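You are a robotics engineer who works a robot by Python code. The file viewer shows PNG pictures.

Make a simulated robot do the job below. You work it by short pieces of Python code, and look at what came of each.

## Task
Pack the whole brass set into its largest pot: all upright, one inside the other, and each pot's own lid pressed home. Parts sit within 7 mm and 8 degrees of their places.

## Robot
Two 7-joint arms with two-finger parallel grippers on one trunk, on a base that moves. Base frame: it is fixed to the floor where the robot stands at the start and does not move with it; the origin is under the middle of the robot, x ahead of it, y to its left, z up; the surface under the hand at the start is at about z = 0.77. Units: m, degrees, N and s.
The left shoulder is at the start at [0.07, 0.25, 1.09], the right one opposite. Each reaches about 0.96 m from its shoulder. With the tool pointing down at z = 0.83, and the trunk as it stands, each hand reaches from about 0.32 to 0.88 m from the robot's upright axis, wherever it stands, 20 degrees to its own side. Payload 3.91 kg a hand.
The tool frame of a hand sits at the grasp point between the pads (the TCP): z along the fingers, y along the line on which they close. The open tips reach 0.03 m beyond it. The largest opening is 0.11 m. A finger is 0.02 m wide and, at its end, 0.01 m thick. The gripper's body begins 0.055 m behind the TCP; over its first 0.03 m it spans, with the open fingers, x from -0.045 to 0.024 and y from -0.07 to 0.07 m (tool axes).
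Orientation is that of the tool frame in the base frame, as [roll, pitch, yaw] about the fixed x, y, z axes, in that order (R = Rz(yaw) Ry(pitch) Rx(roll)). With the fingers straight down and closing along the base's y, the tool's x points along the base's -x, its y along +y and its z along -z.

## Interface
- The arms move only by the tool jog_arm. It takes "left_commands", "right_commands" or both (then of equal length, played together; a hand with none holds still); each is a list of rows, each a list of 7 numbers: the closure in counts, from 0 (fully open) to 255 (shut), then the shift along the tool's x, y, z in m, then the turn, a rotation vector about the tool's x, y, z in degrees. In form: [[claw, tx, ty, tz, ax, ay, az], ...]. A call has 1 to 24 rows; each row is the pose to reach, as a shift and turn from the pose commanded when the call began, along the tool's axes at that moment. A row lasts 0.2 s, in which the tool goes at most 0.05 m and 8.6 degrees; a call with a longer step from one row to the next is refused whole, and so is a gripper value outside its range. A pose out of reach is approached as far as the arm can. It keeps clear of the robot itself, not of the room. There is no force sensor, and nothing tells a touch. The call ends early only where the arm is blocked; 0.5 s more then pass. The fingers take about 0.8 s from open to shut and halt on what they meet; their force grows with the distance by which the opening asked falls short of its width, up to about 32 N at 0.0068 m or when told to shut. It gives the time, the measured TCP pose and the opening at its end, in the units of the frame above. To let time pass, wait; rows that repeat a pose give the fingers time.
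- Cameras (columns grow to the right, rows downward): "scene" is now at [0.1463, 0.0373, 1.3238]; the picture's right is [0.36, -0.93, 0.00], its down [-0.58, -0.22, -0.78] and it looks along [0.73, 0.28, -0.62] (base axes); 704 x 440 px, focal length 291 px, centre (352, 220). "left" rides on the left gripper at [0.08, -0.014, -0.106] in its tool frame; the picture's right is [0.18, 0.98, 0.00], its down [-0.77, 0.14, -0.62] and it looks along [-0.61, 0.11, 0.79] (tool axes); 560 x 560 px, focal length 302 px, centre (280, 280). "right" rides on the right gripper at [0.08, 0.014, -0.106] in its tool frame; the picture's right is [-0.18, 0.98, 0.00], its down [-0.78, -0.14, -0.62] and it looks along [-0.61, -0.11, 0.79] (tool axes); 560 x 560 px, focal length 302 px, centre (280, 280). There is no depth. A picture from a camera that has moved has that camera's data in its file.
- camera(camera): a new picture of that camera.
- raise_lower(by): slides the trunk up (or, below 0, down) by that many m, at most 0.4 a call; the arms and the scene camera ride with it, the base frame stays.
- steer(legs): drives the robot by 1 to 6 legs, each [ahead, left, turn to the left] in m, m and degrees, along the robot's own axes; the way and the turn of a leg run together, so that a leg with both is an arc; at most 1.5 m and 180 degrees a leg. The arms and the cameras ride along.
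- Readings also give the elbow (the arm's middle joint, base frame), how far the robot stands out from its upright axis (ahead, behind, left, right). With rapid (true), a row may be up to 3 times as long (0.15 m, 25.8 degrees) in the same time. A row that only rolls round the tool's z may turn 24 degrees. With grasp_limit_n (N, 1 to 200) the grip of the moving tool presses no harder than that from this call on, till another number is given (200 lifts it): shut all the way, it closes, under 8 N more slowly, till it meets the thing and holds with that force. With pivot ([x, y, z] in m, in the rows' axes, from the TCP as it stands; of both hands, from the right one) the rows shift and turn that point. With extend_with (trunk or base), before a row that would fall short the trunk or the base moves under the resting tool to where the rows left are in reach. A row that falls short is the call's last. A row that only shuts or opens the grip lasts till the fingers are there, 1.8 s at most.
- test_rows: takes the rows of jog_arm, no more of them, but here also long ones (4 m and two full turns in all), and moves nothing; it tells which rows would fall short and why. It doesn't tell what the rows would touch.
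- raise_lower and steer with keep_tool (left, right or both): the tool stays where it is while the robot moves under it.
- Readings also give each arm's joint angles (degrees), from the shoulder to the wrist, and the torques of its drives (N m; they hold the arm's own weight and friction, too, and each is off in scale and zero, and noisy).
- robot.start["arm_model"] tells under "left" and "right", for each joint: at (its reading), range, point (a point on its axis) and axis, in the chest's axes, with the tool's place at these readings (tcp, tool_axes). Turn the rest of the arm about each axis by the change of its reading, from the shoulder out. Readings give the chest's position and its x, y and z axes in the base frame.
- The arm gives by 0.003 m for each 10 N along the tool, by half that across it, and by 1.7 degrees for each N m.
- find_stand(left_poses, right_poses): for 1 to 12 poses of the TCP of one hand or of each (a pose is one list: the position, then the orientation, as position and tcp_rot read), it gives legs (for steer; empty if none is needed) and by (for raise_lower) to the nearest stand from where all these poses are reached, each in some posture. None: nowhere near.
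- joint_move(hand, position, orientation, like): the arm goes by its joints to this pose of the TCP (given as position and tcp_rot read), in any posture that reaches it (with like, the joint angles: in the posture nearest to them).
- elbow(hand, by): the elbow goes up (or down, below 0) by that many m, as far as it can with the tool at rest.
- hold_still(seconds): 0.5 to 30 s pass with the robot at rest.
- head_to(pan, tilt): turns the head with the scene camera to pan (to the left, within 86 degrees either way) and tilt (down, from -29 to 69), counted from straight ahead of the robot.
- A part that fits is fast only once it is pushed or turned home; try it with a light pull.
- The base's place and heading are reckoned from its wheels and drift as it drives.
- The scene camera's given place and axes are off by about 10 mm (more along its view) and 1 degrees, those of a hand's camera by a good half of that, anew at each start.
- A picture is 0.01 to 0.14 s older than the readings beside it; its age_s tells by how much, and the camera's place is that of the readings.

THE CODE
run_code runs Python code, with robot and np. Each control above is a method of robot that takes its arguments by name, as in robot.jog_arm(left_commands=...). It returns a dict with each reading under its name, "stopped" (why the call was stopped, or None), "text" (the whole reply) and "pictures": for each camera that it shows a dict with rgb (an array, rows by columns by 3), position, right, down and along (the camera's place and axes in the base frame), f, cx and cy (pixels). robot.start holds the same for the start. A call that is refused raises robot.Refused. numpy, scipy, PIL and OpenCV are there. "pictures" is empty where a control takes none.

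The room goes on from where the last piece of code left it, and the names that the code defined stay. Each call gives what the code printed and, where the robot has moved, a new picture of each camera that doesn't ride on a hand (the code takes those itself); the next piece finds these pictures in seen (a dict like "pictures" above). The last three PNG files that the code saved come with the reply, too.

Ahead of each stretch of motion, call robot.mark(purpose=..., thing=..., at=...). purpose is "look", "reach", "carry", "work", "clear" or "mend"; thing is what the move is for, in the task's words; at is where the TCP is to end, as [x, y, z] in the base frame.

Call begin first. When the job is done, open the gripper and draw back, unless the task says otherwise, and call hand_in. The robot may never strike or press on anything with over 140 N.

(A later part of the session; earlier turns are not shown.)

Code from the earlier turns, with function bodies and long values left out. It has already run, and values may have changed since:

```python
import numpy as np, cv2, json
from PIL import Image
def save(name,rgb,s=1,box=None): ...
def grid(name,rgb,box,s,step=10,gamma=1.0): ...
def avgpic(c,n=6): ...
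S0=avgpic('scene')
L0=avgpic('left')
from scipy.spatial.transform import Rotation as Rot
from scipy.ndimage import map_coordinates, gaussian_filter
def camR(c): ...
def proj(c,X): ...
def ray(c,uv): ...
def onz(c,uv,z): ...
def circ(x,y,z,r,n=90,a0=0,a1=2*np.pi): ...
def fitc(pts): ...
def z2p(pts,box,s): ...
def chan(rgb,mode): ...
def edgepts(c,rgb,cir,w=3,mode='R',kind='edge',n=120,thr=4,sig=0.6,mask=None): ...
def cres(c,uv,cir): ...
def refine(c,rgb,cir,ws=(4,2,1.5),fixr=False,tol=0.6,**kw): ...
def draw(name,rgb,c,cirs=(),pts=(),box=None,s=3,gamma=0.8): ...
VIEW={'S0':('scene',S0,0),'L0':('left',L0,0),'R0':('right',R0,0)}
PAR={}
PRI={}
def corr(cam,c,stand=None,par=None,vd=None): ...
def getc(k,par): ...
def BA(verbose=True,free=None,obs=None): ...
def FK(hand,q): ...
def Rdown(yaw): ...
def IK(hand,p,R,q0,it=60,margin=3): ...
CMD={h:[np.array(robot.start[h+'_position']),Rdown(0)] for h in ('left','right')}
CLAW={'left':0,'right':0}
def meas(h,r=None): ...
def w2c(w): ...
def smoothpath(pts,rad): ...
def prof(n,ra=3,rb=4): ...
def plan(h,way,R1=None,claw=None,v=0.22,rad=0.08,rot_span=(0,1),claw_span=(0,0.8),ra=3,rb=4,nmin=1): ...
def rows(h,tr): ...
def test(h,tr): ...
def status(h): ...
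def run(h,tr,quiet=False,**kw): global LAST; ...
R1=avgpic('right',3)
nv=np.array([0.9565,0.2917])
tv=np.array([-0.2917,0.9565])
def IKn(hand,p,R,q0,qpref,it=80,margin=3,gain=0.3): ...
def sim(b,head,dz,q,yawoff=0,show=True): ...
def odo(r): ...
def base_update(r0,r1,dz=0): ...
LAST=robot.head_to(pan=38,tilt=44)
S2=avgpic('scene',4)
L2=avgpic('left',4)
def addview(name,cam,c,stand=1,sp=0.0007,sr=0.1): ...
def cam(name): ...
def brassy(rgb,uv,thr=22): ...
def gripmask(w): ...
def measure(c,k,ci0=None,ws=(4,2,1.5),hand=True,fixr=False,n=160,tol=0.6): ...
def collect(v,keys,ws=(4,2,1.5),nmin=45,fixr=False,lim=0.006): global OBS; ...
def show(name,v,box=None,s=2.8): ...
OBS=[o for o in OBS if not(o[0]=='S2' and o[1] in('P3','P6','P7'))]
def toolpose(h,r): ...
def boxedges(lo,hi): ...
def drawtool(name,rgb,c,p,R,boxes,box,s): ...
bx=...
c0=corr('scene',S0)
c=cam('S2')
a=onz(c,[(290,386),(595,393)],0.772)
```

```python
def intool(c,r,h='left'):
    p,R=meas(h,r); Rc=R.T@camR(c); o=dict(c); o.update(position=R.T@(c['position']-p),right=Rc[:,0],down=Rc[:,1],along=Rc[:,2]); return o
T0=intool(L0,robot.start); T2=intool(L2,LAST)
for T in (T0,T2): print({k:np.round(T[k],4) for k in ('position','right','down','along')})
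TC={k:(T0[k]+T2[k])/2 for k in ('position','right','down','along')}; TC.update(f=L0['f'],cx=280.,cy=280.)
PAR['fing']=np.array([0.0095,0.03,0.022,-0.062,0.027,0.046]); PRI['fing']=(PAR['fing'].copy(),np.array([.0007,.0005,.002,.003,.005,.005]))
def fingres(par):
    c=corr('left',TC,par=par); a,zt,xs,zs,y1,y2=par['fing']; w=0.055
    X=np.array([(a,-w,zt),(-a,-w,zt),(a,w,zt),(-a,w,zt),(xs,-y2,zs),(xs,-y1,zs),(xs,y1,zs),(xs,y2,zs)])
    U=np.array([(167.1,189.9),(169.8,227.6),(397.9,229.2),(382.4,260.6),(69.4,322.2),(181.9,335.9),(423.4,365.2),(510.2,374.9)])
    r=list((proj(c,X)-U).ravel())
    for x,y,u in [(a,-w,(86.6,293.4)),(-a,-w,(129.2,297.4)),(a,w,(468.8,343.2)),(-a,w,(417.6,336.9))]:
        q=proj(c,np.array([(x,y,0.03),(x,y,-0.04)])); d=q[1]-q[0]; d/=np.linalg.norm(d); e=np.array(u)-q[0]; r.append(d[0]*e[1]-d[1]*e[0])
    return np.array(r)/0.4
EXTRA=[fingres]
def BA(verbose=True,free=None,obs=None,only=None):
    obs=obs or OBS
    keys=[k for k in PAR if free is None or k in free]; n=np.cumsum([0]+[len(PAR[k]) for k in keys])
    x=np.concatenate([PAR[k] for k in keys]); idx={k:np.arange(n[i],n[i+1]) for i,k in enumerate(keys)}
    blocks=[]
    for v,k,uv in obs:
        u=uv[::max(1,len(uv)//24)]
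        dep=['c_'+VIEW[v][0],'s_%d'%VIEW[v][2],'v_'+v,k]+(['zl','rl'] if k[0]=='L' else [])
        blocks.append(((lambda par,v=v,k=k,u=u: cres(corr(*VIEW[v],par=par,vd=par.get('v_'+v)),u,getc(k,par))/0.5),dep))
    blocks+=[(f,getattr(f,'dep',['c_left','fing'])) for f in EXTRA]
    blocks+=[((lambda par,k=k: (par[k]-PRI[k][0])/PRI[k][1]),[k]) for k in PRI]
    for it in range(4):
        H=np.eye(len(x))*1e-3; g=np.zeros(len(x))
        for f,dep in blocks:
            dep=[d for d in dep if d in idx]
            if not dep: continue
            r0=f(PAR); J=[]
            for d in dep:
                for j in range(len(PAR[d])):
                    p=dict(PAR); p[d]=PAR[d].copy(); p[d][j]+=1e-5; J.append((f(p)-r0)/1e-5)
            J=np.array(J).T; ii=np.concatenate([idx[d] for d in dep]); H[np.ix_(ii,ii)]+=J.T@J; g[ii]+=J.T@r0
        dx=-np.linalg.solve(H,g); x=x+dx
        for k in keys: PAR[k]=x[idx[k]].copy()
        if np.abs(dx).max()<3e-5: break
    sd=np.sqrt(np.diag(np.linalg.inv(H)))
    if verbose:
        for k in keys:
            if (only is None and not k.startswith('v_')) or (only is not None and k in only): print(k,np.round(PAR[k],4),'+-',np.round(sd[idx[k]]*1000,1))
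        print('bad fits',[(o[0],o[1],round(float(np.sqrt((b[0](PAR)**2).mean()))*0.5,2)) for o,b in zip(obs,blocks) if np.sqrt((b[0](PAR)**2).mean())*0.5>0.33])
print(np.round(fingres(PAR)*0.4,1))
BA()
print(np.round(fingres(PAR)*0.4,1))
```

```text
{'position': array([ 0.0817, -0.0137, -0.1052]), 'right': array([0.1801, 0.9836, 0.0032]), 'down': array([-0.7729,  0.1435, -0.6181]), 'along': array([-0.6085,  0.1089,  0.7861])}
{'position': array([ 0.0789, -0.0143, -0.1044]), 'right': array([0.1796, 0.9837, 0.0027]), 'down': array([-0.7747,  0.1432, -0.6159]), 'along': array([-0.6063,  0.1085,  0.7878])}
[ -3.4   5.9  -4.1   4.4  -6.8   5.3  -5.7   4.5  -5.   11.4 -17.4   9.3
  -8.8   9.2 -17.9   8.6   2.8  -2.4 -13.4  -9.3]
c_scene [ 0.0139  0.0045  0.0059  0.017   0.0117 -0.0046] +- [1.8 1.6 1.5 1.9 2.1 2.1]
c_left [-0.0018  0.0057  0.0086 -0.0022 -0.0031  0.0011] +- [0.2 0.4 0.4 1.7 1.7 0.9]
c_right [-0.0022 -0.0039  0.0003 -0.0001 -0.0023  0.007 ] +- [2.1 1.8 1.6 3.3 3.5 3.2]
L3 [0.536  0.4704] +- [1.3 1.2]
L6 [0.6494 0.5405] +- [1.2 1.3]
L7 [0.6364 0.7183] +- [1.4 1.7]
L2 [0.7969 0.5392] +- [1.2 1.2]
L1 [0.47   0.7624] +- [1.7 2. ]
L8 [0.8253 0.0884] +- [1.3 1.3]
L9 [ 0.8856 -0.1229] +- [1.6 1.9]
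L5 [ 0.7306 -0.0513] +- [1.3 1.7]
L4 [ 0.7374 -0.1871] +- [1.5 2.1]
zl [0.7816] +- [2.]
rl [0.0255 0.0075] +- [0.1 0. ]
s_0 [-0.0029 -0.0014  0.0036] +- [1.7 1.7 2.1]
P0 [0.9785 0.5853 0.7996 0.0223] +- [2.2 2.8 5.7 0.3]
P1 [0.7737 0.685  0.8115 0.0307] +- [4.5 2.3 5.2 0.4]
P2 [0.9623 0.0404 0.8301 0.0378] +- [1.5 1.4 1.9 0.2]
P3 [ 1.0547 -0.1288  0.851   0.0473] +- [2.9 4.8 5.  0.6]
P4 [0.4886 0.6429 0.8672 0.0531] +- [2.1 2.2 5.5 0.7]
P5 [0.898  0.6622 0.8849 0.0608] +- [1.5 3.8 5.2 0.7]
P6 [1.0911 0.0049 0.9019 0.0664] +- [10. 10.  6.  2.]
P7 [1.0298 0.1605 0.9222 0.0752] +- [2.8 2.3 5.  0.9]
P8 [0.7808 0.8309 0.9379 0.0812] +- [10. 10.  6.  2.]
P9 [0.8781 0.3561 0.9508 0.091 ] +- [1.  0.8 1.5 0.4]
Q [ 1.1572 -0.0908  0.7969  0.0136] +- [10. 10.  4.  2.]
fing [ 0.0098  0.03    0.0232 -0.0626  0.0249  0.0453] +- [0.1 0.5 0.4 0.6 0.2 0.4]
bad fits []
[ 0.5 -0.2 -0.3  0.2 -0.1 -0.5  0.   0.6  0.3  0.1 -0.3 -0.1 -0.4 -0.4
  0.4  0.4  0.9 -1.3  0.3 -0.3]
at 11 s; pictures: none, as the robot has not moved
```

```python
TC['position']=np.array([0.080,-0.0142,-0.106])
PAR['ser']=np.array([0.023,0.0075,0.7935,0.0183]); PRI['ser']=(PAR['ser'].copy(),np.array([.003,.001,.01,.002]))
def serres(par):
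    a,b,z0,dz=par['ser']
    return np.array([(par['P%d'%k][3]-a-b*k)/0.0004 for k in range(10)]+[(par['Q'][3]-a+b)/0.0006]+[(par['P%d'%k][2]-z0-dz*k)/0.0008 for k in range(1,9)])
serres.dep=['ser','Q']+['P%d'%k for k in range(10)]
EXTRA=[fingres,serres]
BA(only=['c_left','zl','ser','Q']+['P%d'%k for k in range(10)])
def tcp_from(c):
    R=camR(c)@camR(TC).T; return c['position']-R@TC['position'],R
def boxpts(lo,hi,d=0.006):
    g=np.meshgrid(*[np.linspace(a,b,max(2,int(np.ceil((b-a)/d))+1)) for a,b in zip(lo,hi)],indexing='ij'); X=np.stack([a.ravel() for a in g],1)
    return X[((X==np.array(lo))|(X==np.array(hi))).any(1)]
def sph(c,r,n=200):
    i=np.arange(n)+.5; z=1-2*i/n; a=i*2.39996; return np.array(c)+r*np.c_[np.sqrt(1-z*z)*np.cos(a),np.sqrt(1-z*z)*np.sin(a),z]
BODY={'body':boxpts((-.024,-.056,-.10),(.024,.056,-.055)),'back':boxpts((-.045,-.025,-.10),(-.024,.025,-.055)),
      'neck':np.concatenate([circ(0,0,z,0.04,36) for z in (-.10,-.12,-.14)]),'wrist':sph((0,0,-.19),.065),'cam':np.r_[sph((.09,-.016,-.119),.024,100),boxpts((.03,-.02,-.135),(.08,0,-.12))]}
GONE=set()
def clear(p,R,claw,skip=(),held=None):
    w=0.11*(1-claw/255); parts=dict(BODY)
    f=np.r_[boxpts((-.01,w/2,0.003),(.01,w/2+.01,.03)),boxpts((-.01,w/2,-.055),(.01,w/2+.015,0.003))]; parts['finger']=np.r_[f,f*[1,-1,1]]
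    parts={k:p+X@R.T for k,X in parts.items()}
    if held is not None:
        rr,hh=held; parts['held']=np.concatenate([circ(p[0],p[1],p[2]-0.03-h,rr,48) for h in np.linspace(0,hh,6)])
    best=(9,'','')
    for n,X in parts.items():
        ds={'wall':1.18-(X[:,:2]@nv).max(),'leftwall':0.76-(X[:,:2]@tv).max()}
        for k in ['Q']+['P%d'%k for k in range(10)]:
            if k in GONE or (k in skip and n in('finger','held')): continue
            x,y,z,r=PAR[k]; a=np.hypot(X[:,0]-x,X[:,1]-y)-r-0.0012; b=X[:,2]-z
            ds[k]=np.where((a>0)&(b>0),np.hypot(a,b),np.maximum(a,b)).min()
        k=min(ds,key=ds.get)
        if ds[k]<best[0]: best=(round(float(ds[k]),4),n,k)
    return best
def check(tr,skip=(),held=None):
    cs=[clear(p,R,c,skip,held) for c,p,R in tr]; i=int(np.argmin([c[0] for c in cs])); print('least clearance',cs[i],'at row',i+1,'of',len(tr),'; end',cs[-1])
for k,z in [('P0',0.785),('P1',0.785),('P1',0.805),('Q',0.79)]:
    print(k,z,[(y,*clear(np.r_[PAR[k][:2],z+.03],Rdown(y),w2c(.02),skip=[k])) for y in (range(-60,10,10) if k!='P1' else range(20,100,10))])
```

```text
c_left [-0.0016  0.0048  0.0093 -0.0019 -0.003   0.0011] +- [0.2 0.4 0.4 1.7 1.7 0.9]
zl [0.7821] +- [1.7]
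P0 [0.9788 0.5869 0.7962 0.0225] +- [2.  2.6 5.2 0.3]
P1 [0.7725 0.6842 0.8129 0.0305] +- [1.7 1.5 2.  0.2]
P2 [0.9614 0.0418 0.8305 0.0377] +- [1.4 1.3 1.5 0.2]
P3 [ 1.0534 -0.1297  0.849   0.0463] +- [1.8 2.  1.6 0.3]
P4 [0.4892 0.6429 0.8665 0.0531] +- [1.5 1.4 1.6 0.2]
P5 [0.8976 0.6623 0.8844 0.0607] +- [1.2 1.6 1.7 0.3]
P6 [1.0911 0.0049 0.9022 0.0681] +- [10.  10.   2.   0.5]
P7 [1.03   0.1604 0.9199 0.0754] +- [1.6 1.3 2.2 0.4]
P8 [0.7808 0.8309 0.9379 0.0832] +- [10.  10.   2.6  0.5]
P9 [0.8775 0.3565 0.9508 0.0908] +- [1.  0.8 1.2 0.3]
Q [ 1.1572 -0.0908  0.7969  0.0152] +- [10.  10.   4.   0.7]
ser [0.0229 0.0075 0.7951 0.0179] +- [0.3 0.1 2.3 0.5]
bad fits []
P0 0.785 [(-60, 0.0078, 'wrist', 'wall'), (-50, 0.008, 'wrist', 'wall'), (-40, 0.0078, 'wrist', 'wall'), (-30, 0.008, 'wrist', 'wall'), (-20, 0.0077, 'wrist', 'wall'), (-10, 0.0073, 'body', 'P5'), (0, -0.0015, 'body', 'P5')]
P1 0.785 [(20, 0.0017, 'body', 'P8'), (30, 0.0032, 'body', 'P8'), (40, 0.0077, 'body', 'P8'), (50, 0.005, 'body', 'P5'), (60, 0.0043, 'body', 'P5'), (70, 0.0072, 'body', 'P5'), (80, 0.0091, 'body', 'P5'), (90, 0.0072, 'body', 'P5')]
P1 0.805 [(20, 0.0017, 'body', 'P8'), (30, 0.0032, 'body', 'P8'), (40, 0.0077, 'body', 'P8'), (50, 0.0075, 'body', 'P5'), (60, 0.0071, 'body', 'P5'), (70, 0.0091, 'body', 'P5'), (80, 0.0107, 'body', 'P5'), (90, 0.0091, 'body', 'P5')]
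Q 0.79 [(-60, 0.013, 'cam', 'P6'), (-50, 0.013, 'cam', 'P6'), (-40, 0.013, 'cam', 'P6'), (-30, 0.0118, 'body', 'P6'), (-20, 0.0024, 'body', 'P6'), (-10, -0.0057, 'body', 'P6'), (0, -0.0115, 'body', 'P6')]
at 11 s; pictures: none, as the robot has not moved
```

```python
p,R=tcp_from(L2); print('camera-derived TCP',np.round(p,4),np.round(Rot.from_matrix(R).as_euler('xyz',degrees=True),2),'reading',LAST['left_position'],LAST['left_tcp_rot'])
CMD['left']=[p.copy(),Rdown(-19.7)]
tgt=np.r_[PAR['P0'][:2],0.895]
tr=plan('left',[np.r_[PAR['P0'][:2],1.06],tgt],Rdown(-20),claw=w2c(0.004),rad=0.12)
check(tr); test('left',tr)
NV=[3]
def snap(keys=(),n=3,prefix='L',**kw):
    cn={'L':'left','S':'scene'}[prefix]
    c=avgpic(cn,n); name='%s%d'%(prefix,NV[0]); NV[0]+=1; addview(name,cn,c,STAND[0],**kw)
    if cn=='left':
        p,R=tcp_from(c); print(name,'cam TCP',np.round(p,4),'minus cmd mm',np.round((p-CMD['left'][0])*1000,1),'rot',np.round(np.degrees(Rot.from_matrix(R@CMD['left'][1].T).as_rotvec()),2))
    return name
STAND=[1]
robot.mark(purpose="reach",thing="second smallest brass pot",at=[float(x) for x in np.r_[PAR['P0'][:2],0.818]])
run('left',tr)
v=snap(); c=cam(v)
draw('a.png',c['rgb'],c,[getc(k,PAR) for k in PAR if k[0] in 'LPQ'],box=(0,0,560,345),s=2.8);
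```

```text
camera-derived TCP [0.8764 0.3252 1.2472] [179.9   -0.18 160.29] reading [0.8756, 0.3256, 1.2489] [179.9, -0.1, 160.3]
least clearance (0.0077, 'wrist', 'wall') at row 13 of 15 ; end (0.0077, 'wrist', 'wall')
15 rows: every row is in reach
left t 15.0 pos [0.9749 0.5887 0.8961] err mm [-3.9  1.8  1.1] rot err [0.03 0.09 0.1 ] w 0.0041 stopped None
   q [-54.5, 107.2, 20.5, 57.1, 119.4, -67.3, -28.0] tau [14.24, 14.51, 6.1, -3.51, -0.06, -0.08, 0.03] elbow [0.6325, 0.5209, 1.2215] chest z 1.1645
L3 cam TCP [0.9748 0.5884 0.8962] minus cmd mm [-4.   1.5  1.2] rot [ 0.17  0.16 -0.01]
at 15 s; pictures: scene, a.png
```

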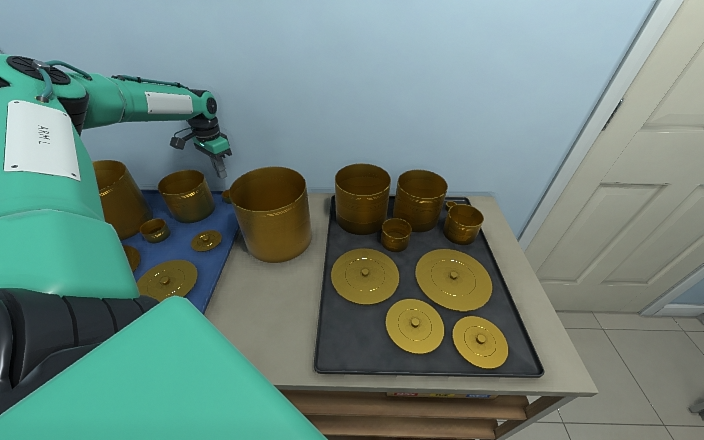

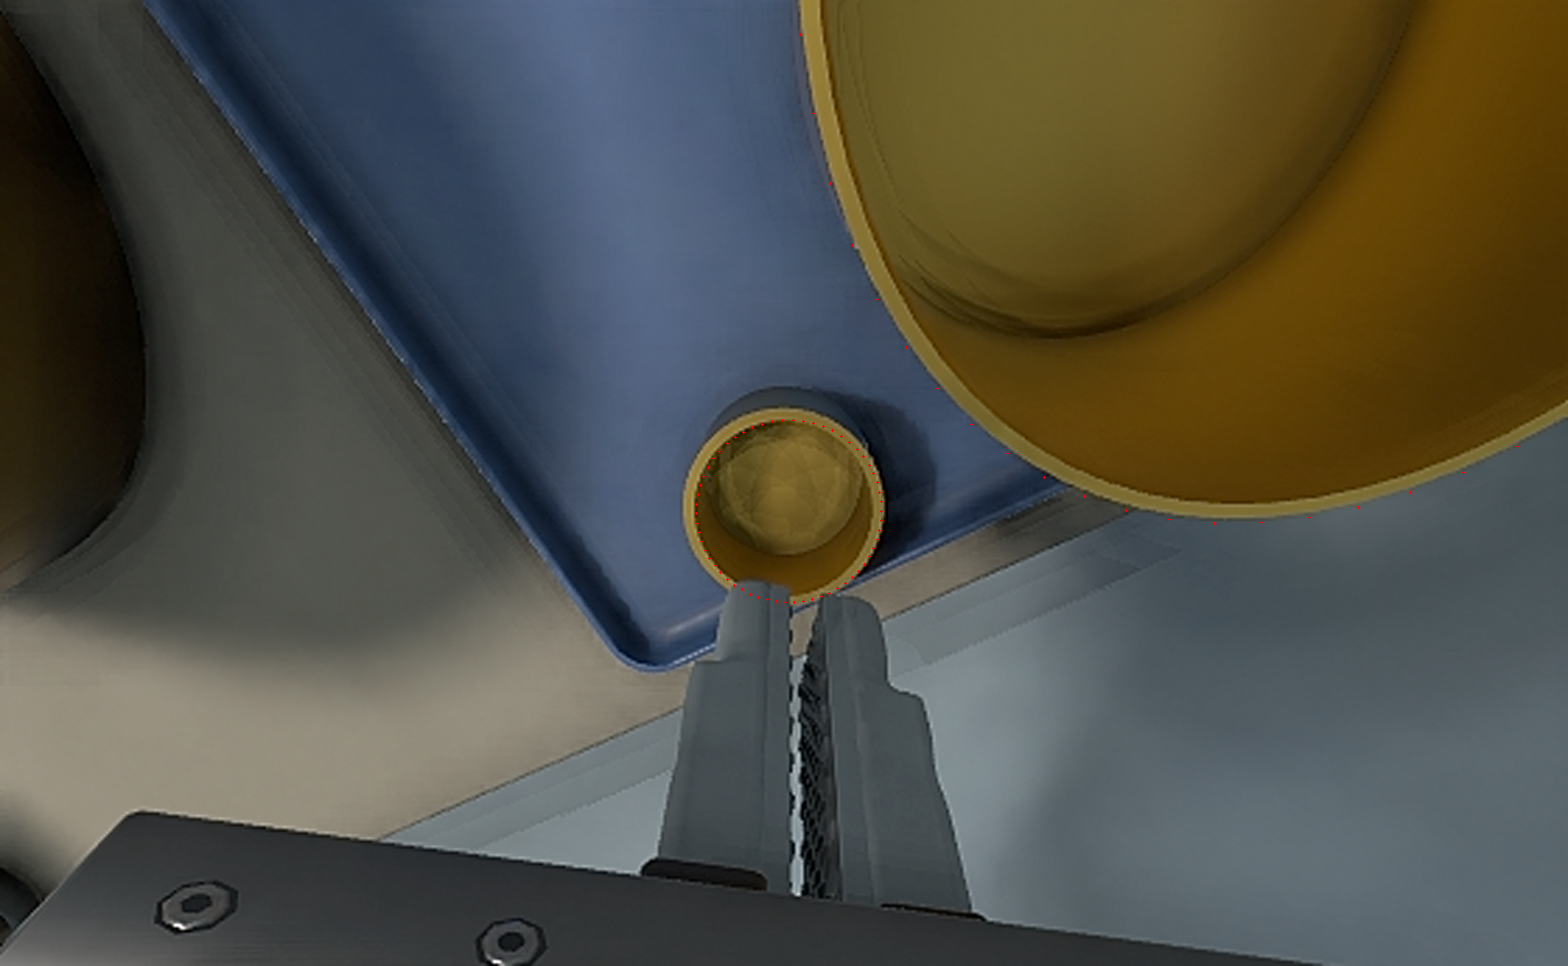

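```python
WT=0.0023
def bandpts(c,rgb,cir,w=3,n=160,thr=7,mask=None,**kw):
    x,y,z,r=cir
    p=proj(c,circ(x,y,z,r,n)); pi_=proj(c,circ(x,y,z,r-WT/2,n)); po=proj(c,circ(x,y,z,r+WT/2,n))
    t=np.roll(p,-1,0)-np.roll(p,1,0); nr=np.c_[t[:,1],-t[:,0]]; nr/=np.linalg.norm(nr,axis=1)[:,None]
    wd=((po-pi_)*nr).sum(1); nr*=np.sign(wd)[:,None]; wd=np.maximum(np.abs(wd),2.2)
    I=gaussian_filter(rgb.astype(np.float32),(0.5,0.5,0)); H,W=I.shape[:2]; s=np.arange(-w,w+0.01,0.1); out=[]
    def at(i,off):
        q=p[i]+(s+off)[:,None]*nr[i]; return np.stack([map_coordinates(I[...,k],[q[:,1],q[:,0]],order=3,prefilter=False) for k in range(3)],1)
    for i in range(n):
        q=p[i]+np.array([-w-wd[i],0,w+wd[i]])[:,None]*nr[i]
        if q.min()<1 or q[:,0].max()>W-2 or q[:,1].max()>H-2: continue
        if mask is not None and mask[q[:,1].round().astype(int),q[:,0].round().astype(int)].any(): continue
        h=wd[i]/2; m=at(i,0)
        gi=(at(i,-h+.7)-at(i,-h-.7))[:,:2].mean(1)
        d=at(i,h-.7)-at(i,h+.7); go=np.maximum(d[:,:2].mean(1),0.6*(d[:,:2].mean(1)-d[:,2]))
        g=np.sqrt(np.maximum(gi,0)*np.maximum(go,0))*((m[:,0]-m[:,2])>20)
        k=np.argmax(g)
        if g[k]<thr or k==0 or k==len(g)-1: continue
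        out.append(p[i]+s[k]*nr[i])
    return np.array(out).reshape(-1,2)
_edge0=edgepts
def edgepts(c,rgb,cir,w=3,kind='edge',**kw):
    if kind=='band': return bandpts(c,rgb,cir,w,**kw)
    return _edge0(c,rgb,cir,w,kind=kind,**kw)
def measure(c,k,ci0=None,ws=(4,2,1.5),hand=True,fixr=False,n=160,tol=0.6):
    ci0=getc(k,PAR) if ci0 is None else ci0
    X=circ(*ci0)
    if (((X-c['position'])@camR(c))[:,2]<0.01).any(): return np.array(ci0),np.zeros((0,2)),9
    kw=dict(thr=8) if k[0]=='L' else dict(kind='band',thr=6 if hand else 4)
    return refine(c,c['rgb'],ci0,ws=ws,mask=gripmask(0) if hand else None,fixr=fixr,n=n,tol=tol,**kw)
collect('L3',['P0','P5'],ws=(7,3,1.5),nmin=25)
collect('L2',['P0','P2','P3','P5','P6','P7','P9'],ws=(3,2,1.5),nmin=25)
collect('L0',['P1','P4'],ws=(3,2,1.5))
ALL=['c_left','zl','rl','ser','Q']+['P%d'%k for k in range(10)]
BA(only=ALL+['v_L3','v_L2'])
show('a.png','L3'); show('b.png','L2')
```

```text
L3 P0 [-1.  -1.2  0.   0.5] 142 0.09 
L3 P5 [-0.7  0.1  0.  -1.1] 53 0.1 
L2 P0 [0.  0.  0.  0.2] 160 0.12 
L2 P2 [0.6 0.6 0.  0.3] 106 0.09 
L2 P3 [ 0.8  1.7  0.  -0. ] 78 0.11 
L2 P5 [-0.1 -0.2  0.  -0.2] 92 0.1 
L2 P6 [-3.8  1.2  0.  -2.3] 33 0.09 
L2 P7 [-0.1  0.4  0.  -0. ] 125 0.14 
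L2 P9 [-0.1  0.1  0.  -0.2] 160 0.08 
L0 P1 [0.2 0.6 0.  0.2] 147 0.12 
L0 P4 [-0.1  0.   0.   0. ] 160 0.13 
c_left [-0.0017  0.0049  0.0093 -0.002  -0.0025  0.0009] +- [0.2 0.4 0.4 1.6 1.6 0.9]
zl [0.7816] +- [1.5]
rl [0.0255 0.0074] +- [0.1 0. ]
v_L2 [-0.0003  0.0004 -0.0003 -0.0005  0.0012  0.0004] +- [0.6 0.6 0.6 1.2 1.3 1.4]
P0 [0.9773 0.5857 0.7993 0.0226] +- [0.8 0.7 1.2 0.1]
P1 [0.7725 0.6854 0.8118 0.0307] +- [1.4 1.2 1.9 0.2]
P2 [0.9619 0.042  0.8294 0.0379] +- [1.2 1.1 1.4 0.2]
P3 [ 1.0542 -0.1294  0.8475  0.0457] +- [1.6 1.8 1.4 0.4]
P4 [0.4883 0.6432 0.8653 0.0532] +- [1.2 1.2 1.3 0.2]
P5 [0.8972 0.6633 0.8828 0.0607] +- [0.7 0.7 0.9 0.2]
P6 [1.0876 0.0034 0.9008 0.068 ] +- [1.5 1.4 1.5 0.4]
P7 [1.0304 0.1606 0.9187 0.0756] +- [1.2 1.1 1.6 0.3]
P8 [0.7808 0.8309 0.9365 0.0831] +- [10.  10.   2.1  0.5]
P9 [0.8772 0.3568 0.9503 0.0907] +- [0.7 0.6 1.2 0.3]
Q [ 1.1572 -0.0908  0.7969  0.0152] +- [10.  10.   4.   0.6]
ser [0.0229 0.0075 0.7939 0.0178] +- [0.3 0.1 2.2 0.5]
v_L3 [ 0.0003 -0.0001  0.0003 -0.     -0.0007  0.0001] +- [0.6 0.6 0.6 1.7 1.6 1.6]
bad fits []
at 15 s; pictures: a.png, b.png
```

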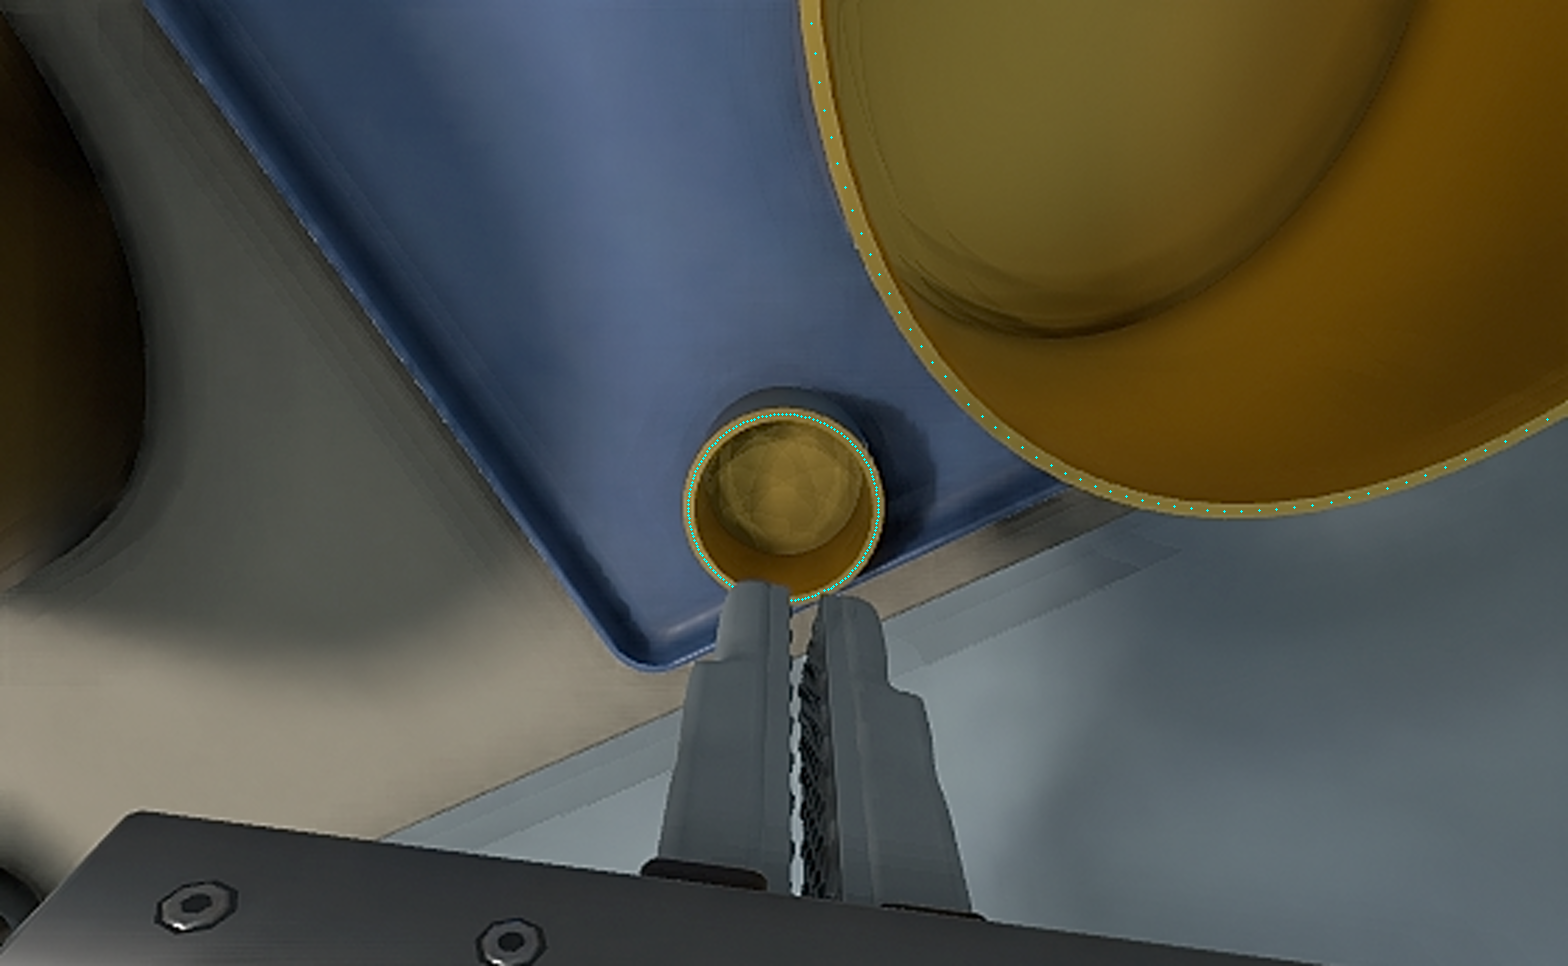

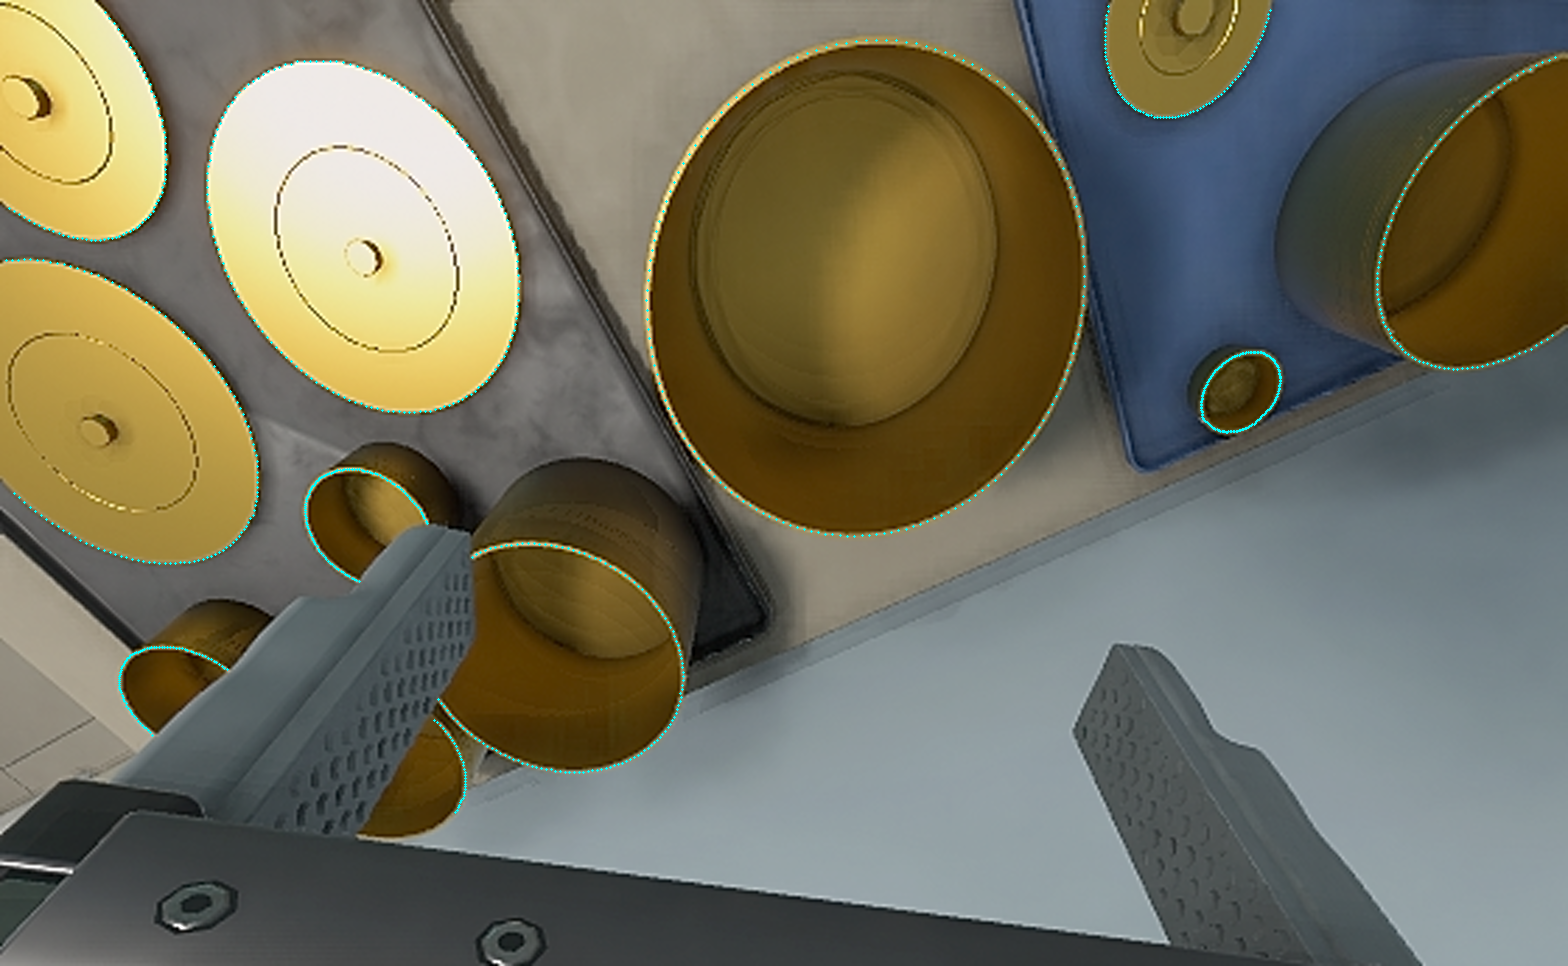

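```python
def truetcp(v):
    p,R=tcp_from(VIEW[v][1]); d=PAR['v_'+v]; 
    cp=VIEW[v][1]['position']; Q=Rot.from_rotvec(d[3:]).as_matrix()
    return cp+d[:3]+Q@(p-cp),Q@R
def anchor(v):
    p,R=truetcp(v); print('anchor shift mm',np.round((p-CMD['left'][0])*1000,1)); CMD['left'][0]=p.copy()
def grip(w,n=1,at=None):
    c,p,R=at if at is not None else (None,*CMD['left'])
    return [(w2c(w),p.copy(),R)]*n
anchor('L3')
tgt=np.r_[PAR['P0'][:2],0.818]
tr=plan('left',[np.r_[tgt[:2],0.86],tgt],v=0.10,rad=0.02)
tr+=grip(0.023,at=tr[-1])
check(tr[:-1],skip=['P0'])
run('left',tr)
v=snap(); c=cam(v)
draw('a.png',c['rgb'],c,[getc(k,PAR) for k in ('P0','P5')],box=(100,60,500,345),s=4);
```

```text
anchor shift mm [-3.6  1.4  1.5]
least clearance (0.0095, 'wrist', 'wall') at row 4 of 7 ; end (0.0095, 'wrist', 'wall')
left t 16.7 pos [0.9791 0.5828 0.8245] err mm [ 1.8 -2.9  6.5] rot err [0.03 0.09 0.2 ] w 0.0041 stopped None
   q [-65.4, 119.6, 0.3, 53.3, 152.7, -52.7, -40.7] tau [16.46, 9.07, 3.24, -6.15, -0.14, -0.02, -0.03] elbow [0.6933, 0.4656, 1.227] chest z 1.1595
L4 cam TCP [0.9773 0.585  0.8237] minus cmd mm [-0.  -0.7  5.7] rot [0.31 0.07 0.03]
at 17 s; pictures: scene, a.png
```

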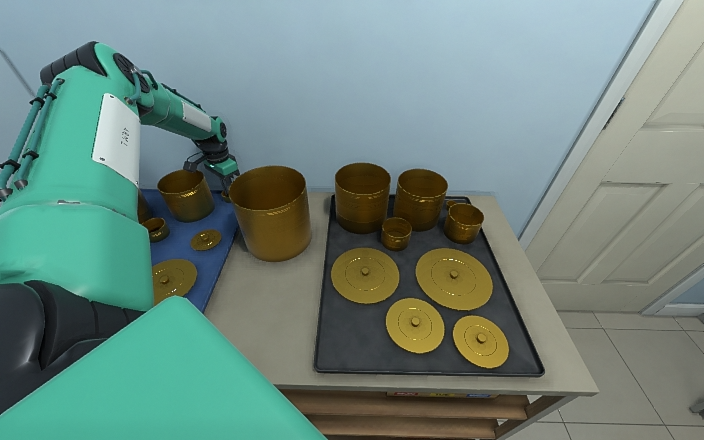

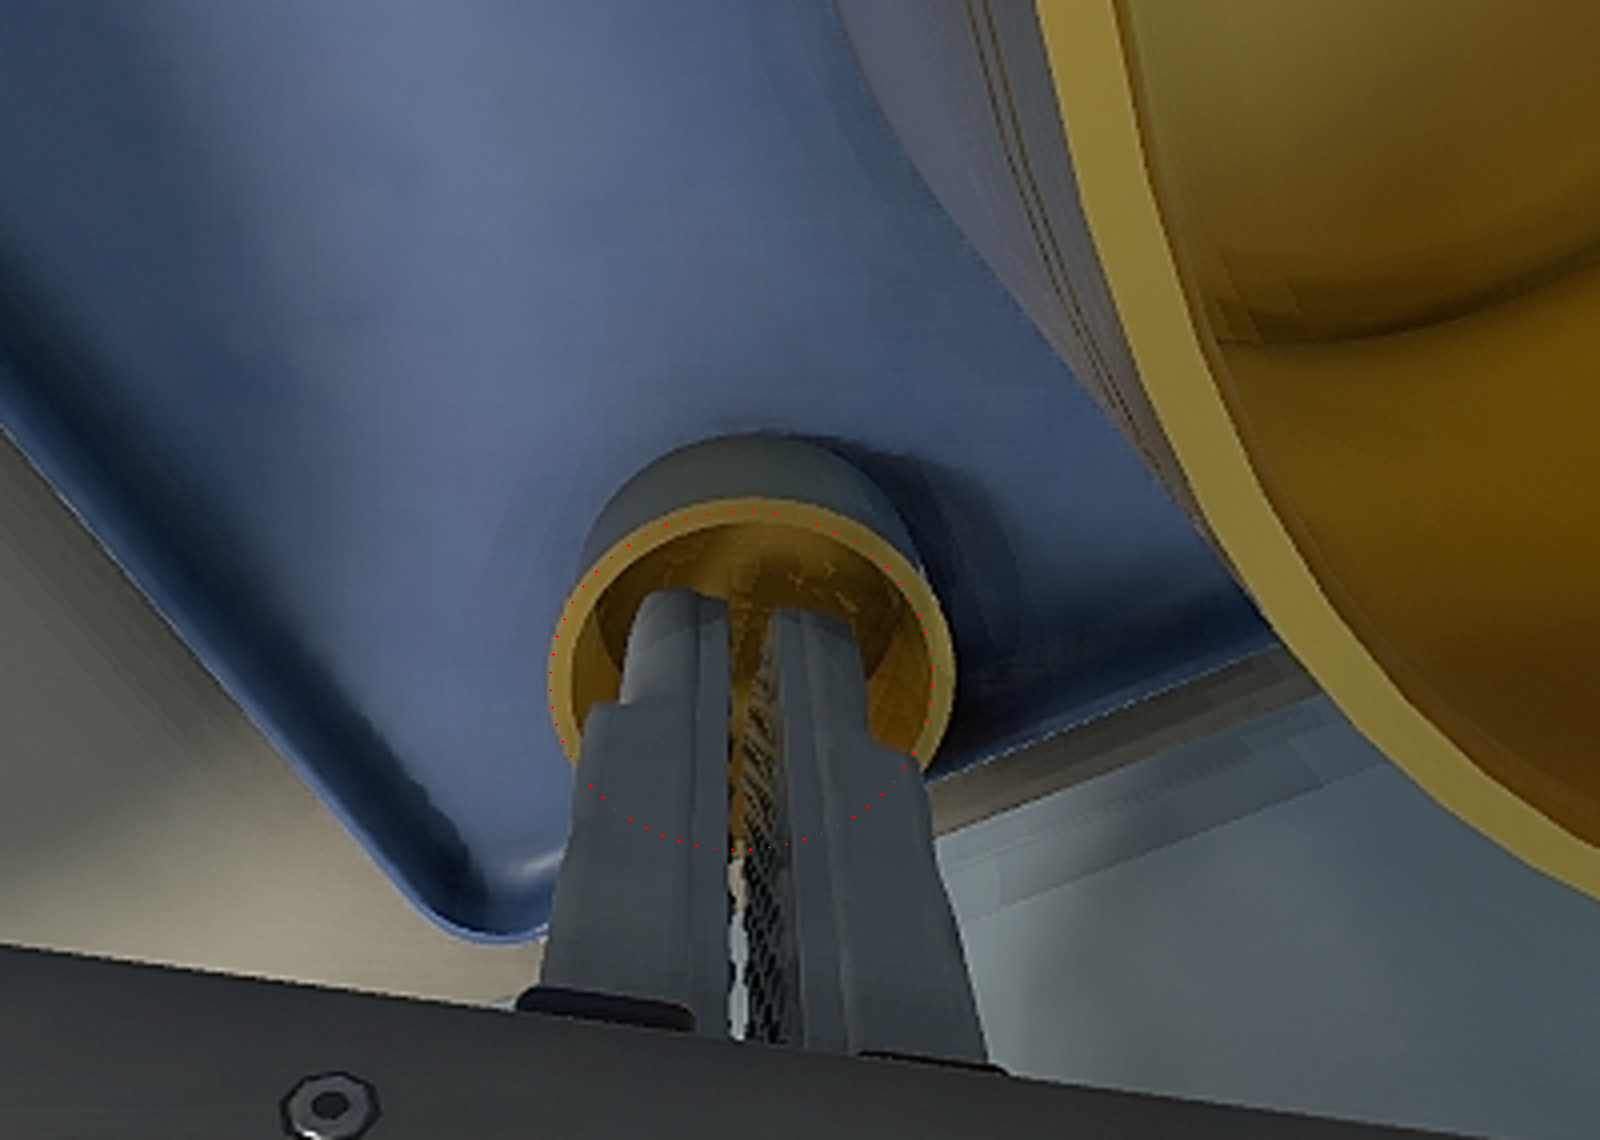

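```python
print(LAST['text'])
collect('L4',['P0'],ws=(5,3,1.5),nmin=25); BA(only=['P0','v_L4','c_left'])
anchor('L4')
tgt=np.r_[PAR['P0'][:2],0.819]
test('left',[(CLAW['left'],tgt,CMD['left'][1])])
```

```text
t: 16.7
left_position: [0.9791, 0.5828, 0.8245]
left_tcp_rot: [180.0, -0.1, 160.2]
left_width: 0.0041
left_joint angles: [-65.4, 119.6, 0.3, 53.3, 152.7, -52.7, -40.7]
left_joint torques: [16.46, 9.07, 3.24, -6.15, -0.14, -0.02, -0.03]
left_elbow: [0.6933, 0.4656, 1.227]
left hand out of reach, approached as far as the arm can: row 6 (row 6: joint 1 at its end (1 is at the shoulder); short by 0.003 m and 0.0 degrees)
right_position: [0.339, -0.6151, 1.011]
right_tcp_rot: [-180.0, -0.1, 160.4]
right_width: 0.1099
right_joint angles: [91.4, 113.6, -83.5, 129.7, -85.5, 96.3, -163.7]
right_joint torques: [0.26, -0.84, 6.92, -2.54, 0.07, -0.25, 0.12]
right_elbow: [-0.0295, -0.5739, 1.1606]
left joints allow a turn about the tool's z of: [130.0, -210.0]
trunk travel left (down, up): [-0.599, 0.341]
robot x, y, heading: [0.2477, -0.0079, -19.6]
stands out: [0.547, 0.29, 0.864, 0.69]
chest position: [0.2529, -0.009, 1.1595]
chest axes: [[0.9415, -0.3371, -0.0019], [0.3371, 0.9415, -0.0005], [0.002, -0.0002, 1.0]]
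head pan, tilt: [38.0, 44.0]
L4 P0 [0.1 1.1 0.  0.1] 100 0.13 
c_left [-0.0017  0.0049  0.0093 -0.0021 -0.0023  0.0008] +- [0.2 0.4 0.4 1.6 1.5 0.9]
P0 [0.9773 0.5862 0.7993 0.0226] +- [0.6 0.5 1.  0.1]
v_L4 [ 0.     -0.0006 -0.0002 -0.0006  0.0001 -0.0002] +- [0.5 0.5 0.6 1.7 1.7 1.7]
bad fits []
anchor shift mm [ 0.  -1.4  5.6]
1 rows: left hand would fall short: row 1 (row 1: joint 1 at its end (1 is at the shoulder); short by 0.004 m and 0.0 degrees; another posture of the arm reaches the last pose; with extend_with the robot looks for a place from which the rows are in reach)
at 17 s; pictures: scene
```

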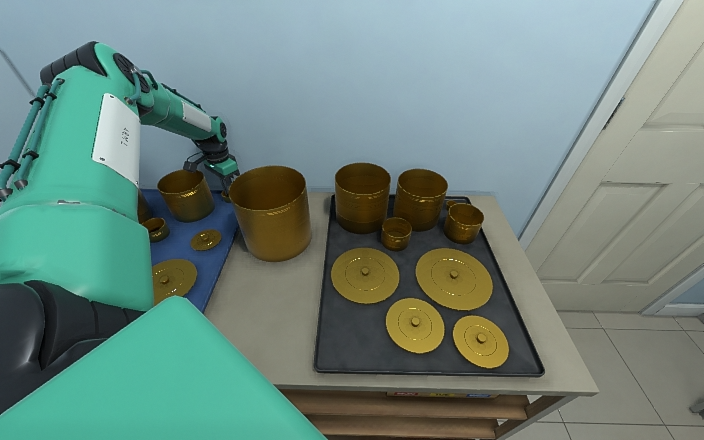

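```python
LAST=robot.raise_lower(by=-0.005); CMD['left'][0]=CMD['left'][0]-[0,0,0.005]; CMD['right'][0]=CMD['right'][0]-[0,0,0.005]
status('left')
run('left',grip(0.023)); print(LAST['text'][:400])
v=snap(); c=cam(v)
draw('a.png',c['rgb'],c,[getc(k,PAR) for k in ('P0',)],box=(100,60,500,345),s=4);
```

```text
left t 17.4 pos [0.9796 0.5839 0.8196] err mm [ 2.3 -0.5  1. ] rot err [0.03 0.09 0.1 ] w 0.0041 stopped None
   q [-66.0, 119.6, 0.8, 53.0, 152.7, -52.6, -40.8] tau [16.38, 10.08, 2.95, -6.03, 0.05, 0.07, 0.03] elbow [0.6976, 0.4667, 1.2216] chest z 1.1575
left t 22.6 pos [0.9795 0.5843 0.8197] err mm [ 2.2 -0.1  1.1] rot err [0.03 0.09 0.1 ] w 0.0187 stopped None
   q [-66.1, 119.6, 0.9, 52.9, 152.7, -52.8, -40.8] tau [16.76, 9.5, 2.57, -6.04, 0.0, 0.0, -0.02] elbow [0.6976, 0.4667, 1.2216] chest z 1.1575
t: 22.6
left_position: [0.9795, 0.5843, 0.8197]
left_tcp_rot: [180.0, -0.1, 160.1]
left_width: 0.0187
left_joint angles: [-66.1, 119.6, 0.9, 52.9, 152.7, -52.8, -40.8]
left_joint torques: [16.76, 9.5, 2.57, -6.04, 0.0, 0.0, -0.02]
left_elbow: [0.6976, 0.4667, 1.2216]
right_position: [0.3401, -0.6154, 1.0065]
right_tcp_rot: [-180.0, -0.1, 160.4]
right_width: 0.1099
right_joint angles: [92.2, 113.6,
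L5 cam TCP [0.979  0.5833 0.8181] minus cmd mm [ 1.6 -1.1 -0.4] rot [0.28 0.15 0.11]
at 23 s; pictures: scene, a.png
```

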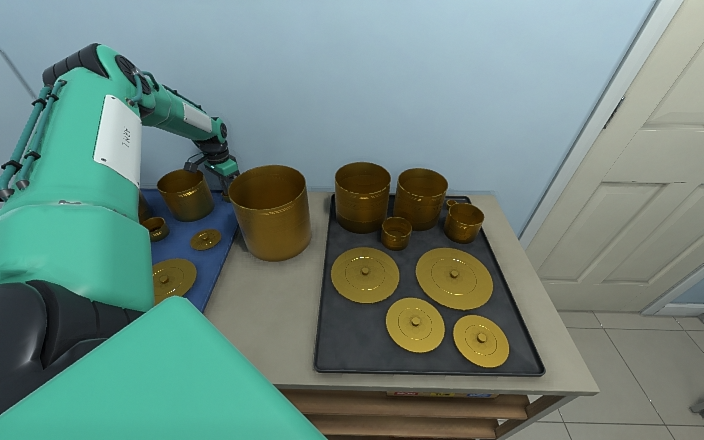

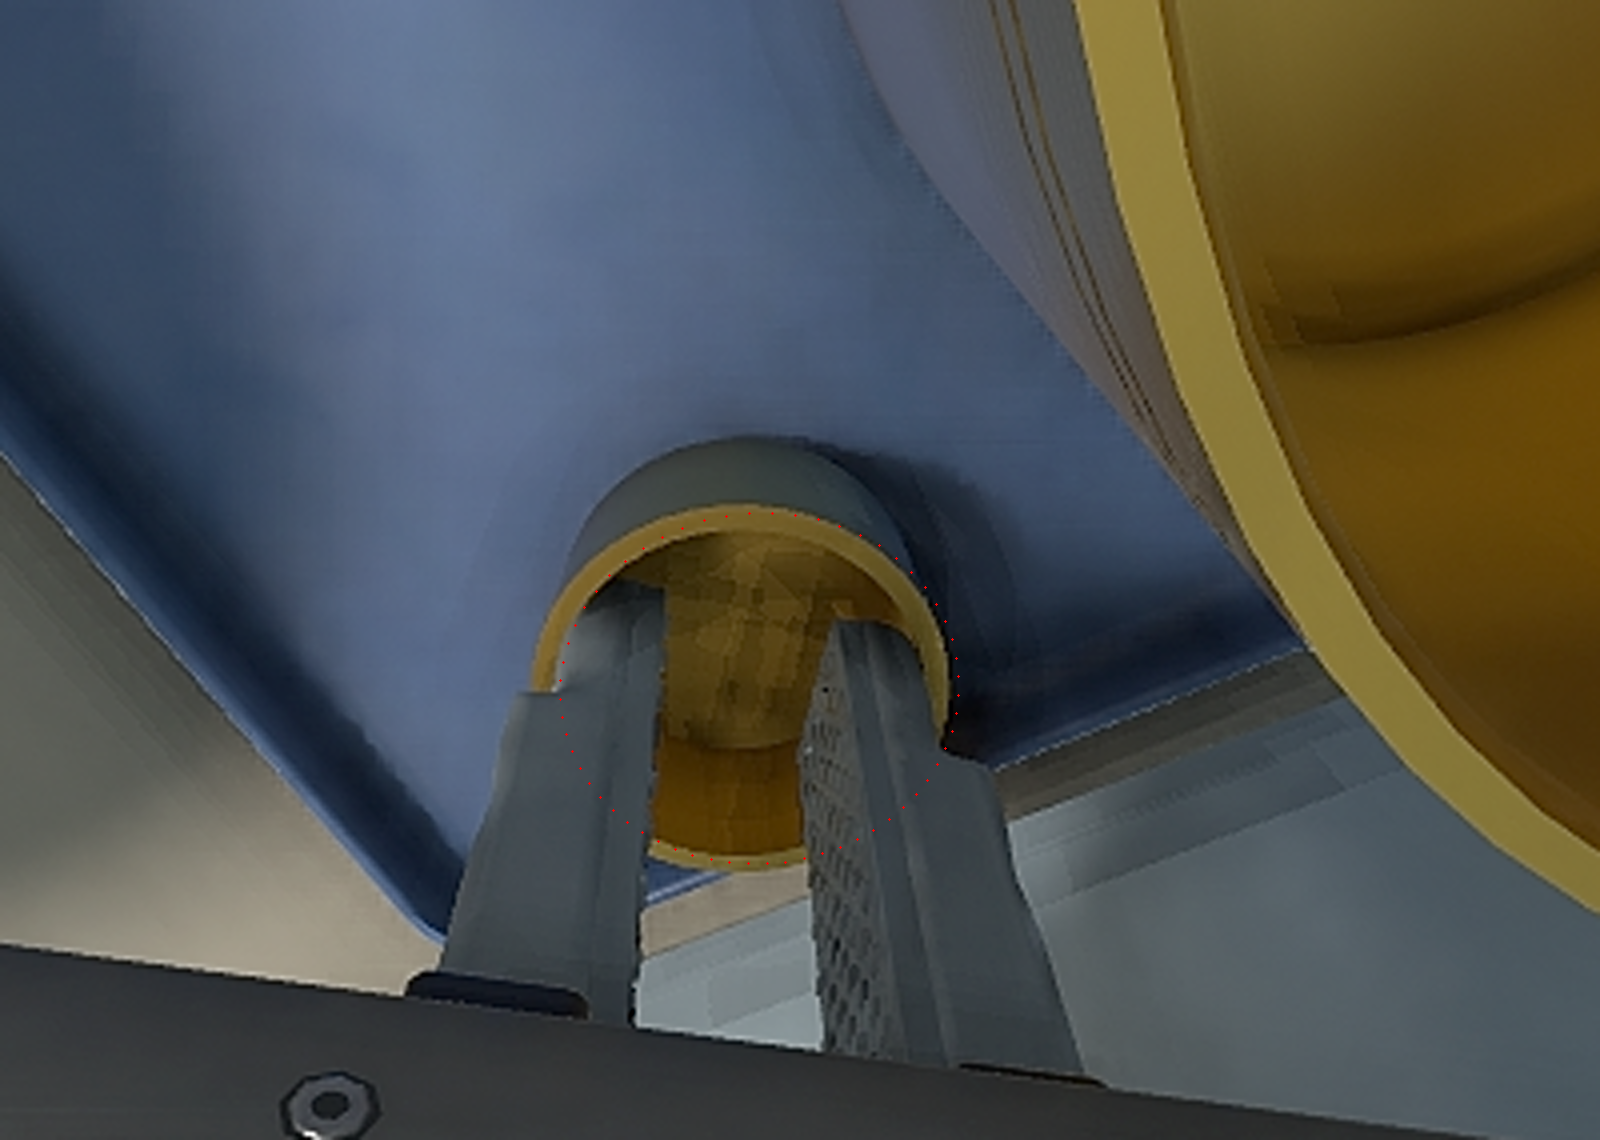

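```python
def run(h,tr,quiet=False,pretest=True,**kw):
    global LAST
    while tr:
        part,tr=tr[:24],tr[24:]
        if pretest and not kw.get('extend_with'):
            t=robot.test_rows(**{h+'_commands':rows(h,part)})['text']
            if 'every row is in reach' not in t: print(t); raise RuntimeError('not in reach; nothing moved')
        LAST=robot.jog_arm(**{h+'_commands':rows(h,part)},**kw)
        CLAW[h]=part[-1][0]; CMD[h]=[np.array(part[-1][1]),part[-1][2]]
        if LAST['stopped'] or 'out of reach' in LAST['text']:
            print('STOPPED',LAST['text']); status(h); raise RuntimeError('stopped')
    if not quiet: status(h)
c=cam(v); ci,uv,e=measure(c,'P0',ws=(7,3,1.5),fixr=True); p,R=truetcp(v); print('cup centre in hand mm',np.round(R.T@(ci[:3]-p)*1000,1),len(uv),e)
GONE.add('P0'); anchor(v); ZGRIP=CMD['left'][0][2]; print(ZGRIP)
p0=CMD['left'][0]
tr=plan('left',[p0+[0,0,0.04],p0+[-0.012,0.0,0.14],(0.915,0.63,0.985)],Rdown(45),rad=0.05,rot_span=(0.3,1),v=0.2)
check(tr,held=(0.024,0.014))
robot.mark(purpose="carry",thing="second smallest brass pot",at=[float(x) for x in np.r_[PAR['P1'][:2],0.822]])
run('left',tr)
v=snap(); c=cam(v)
draw('a.png',c['rgb'],c,[getc(k,PAR) for k in PAR if k[0] in 'LPQ'],box=(0,0,560,360),s=2.8,gamma=0.65);
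```

```text
cup centre in hand mm [ 1.6  0.  18.8] 67 0.19413811909435197
anchor shift mm [ 1.6 -1.1 -0.4]
0.8181166970380597
least clearance (0.0086, 'wrist', 'wall') at row 1 of 15 ; end (0.0565, 'wrist', 'wall')
left t 25.8 pos [0.9153 0.6307 0.9857] err mm [0.3 0.7 0.7] rot err [-0.07 -0.07  0.  ] w 0.0187 stopped None
   q [-19.5, 117.8, -26.1, 65.6, 138.5, -64.7, 27.2] tau [11.77, 24.46, 5.33, -5.49, 0.0, -0.05, -0.05] elbow [0.5943, 0.5149, 1.3236] chest z 1.1588
L6 cam TCP [0.9161 0.6304 0.9857] minus cmd mm [1.1 0.4 0.7] rot [-0.1   0.08  0.05]
at 26 s; pictures: scene, a.png
```

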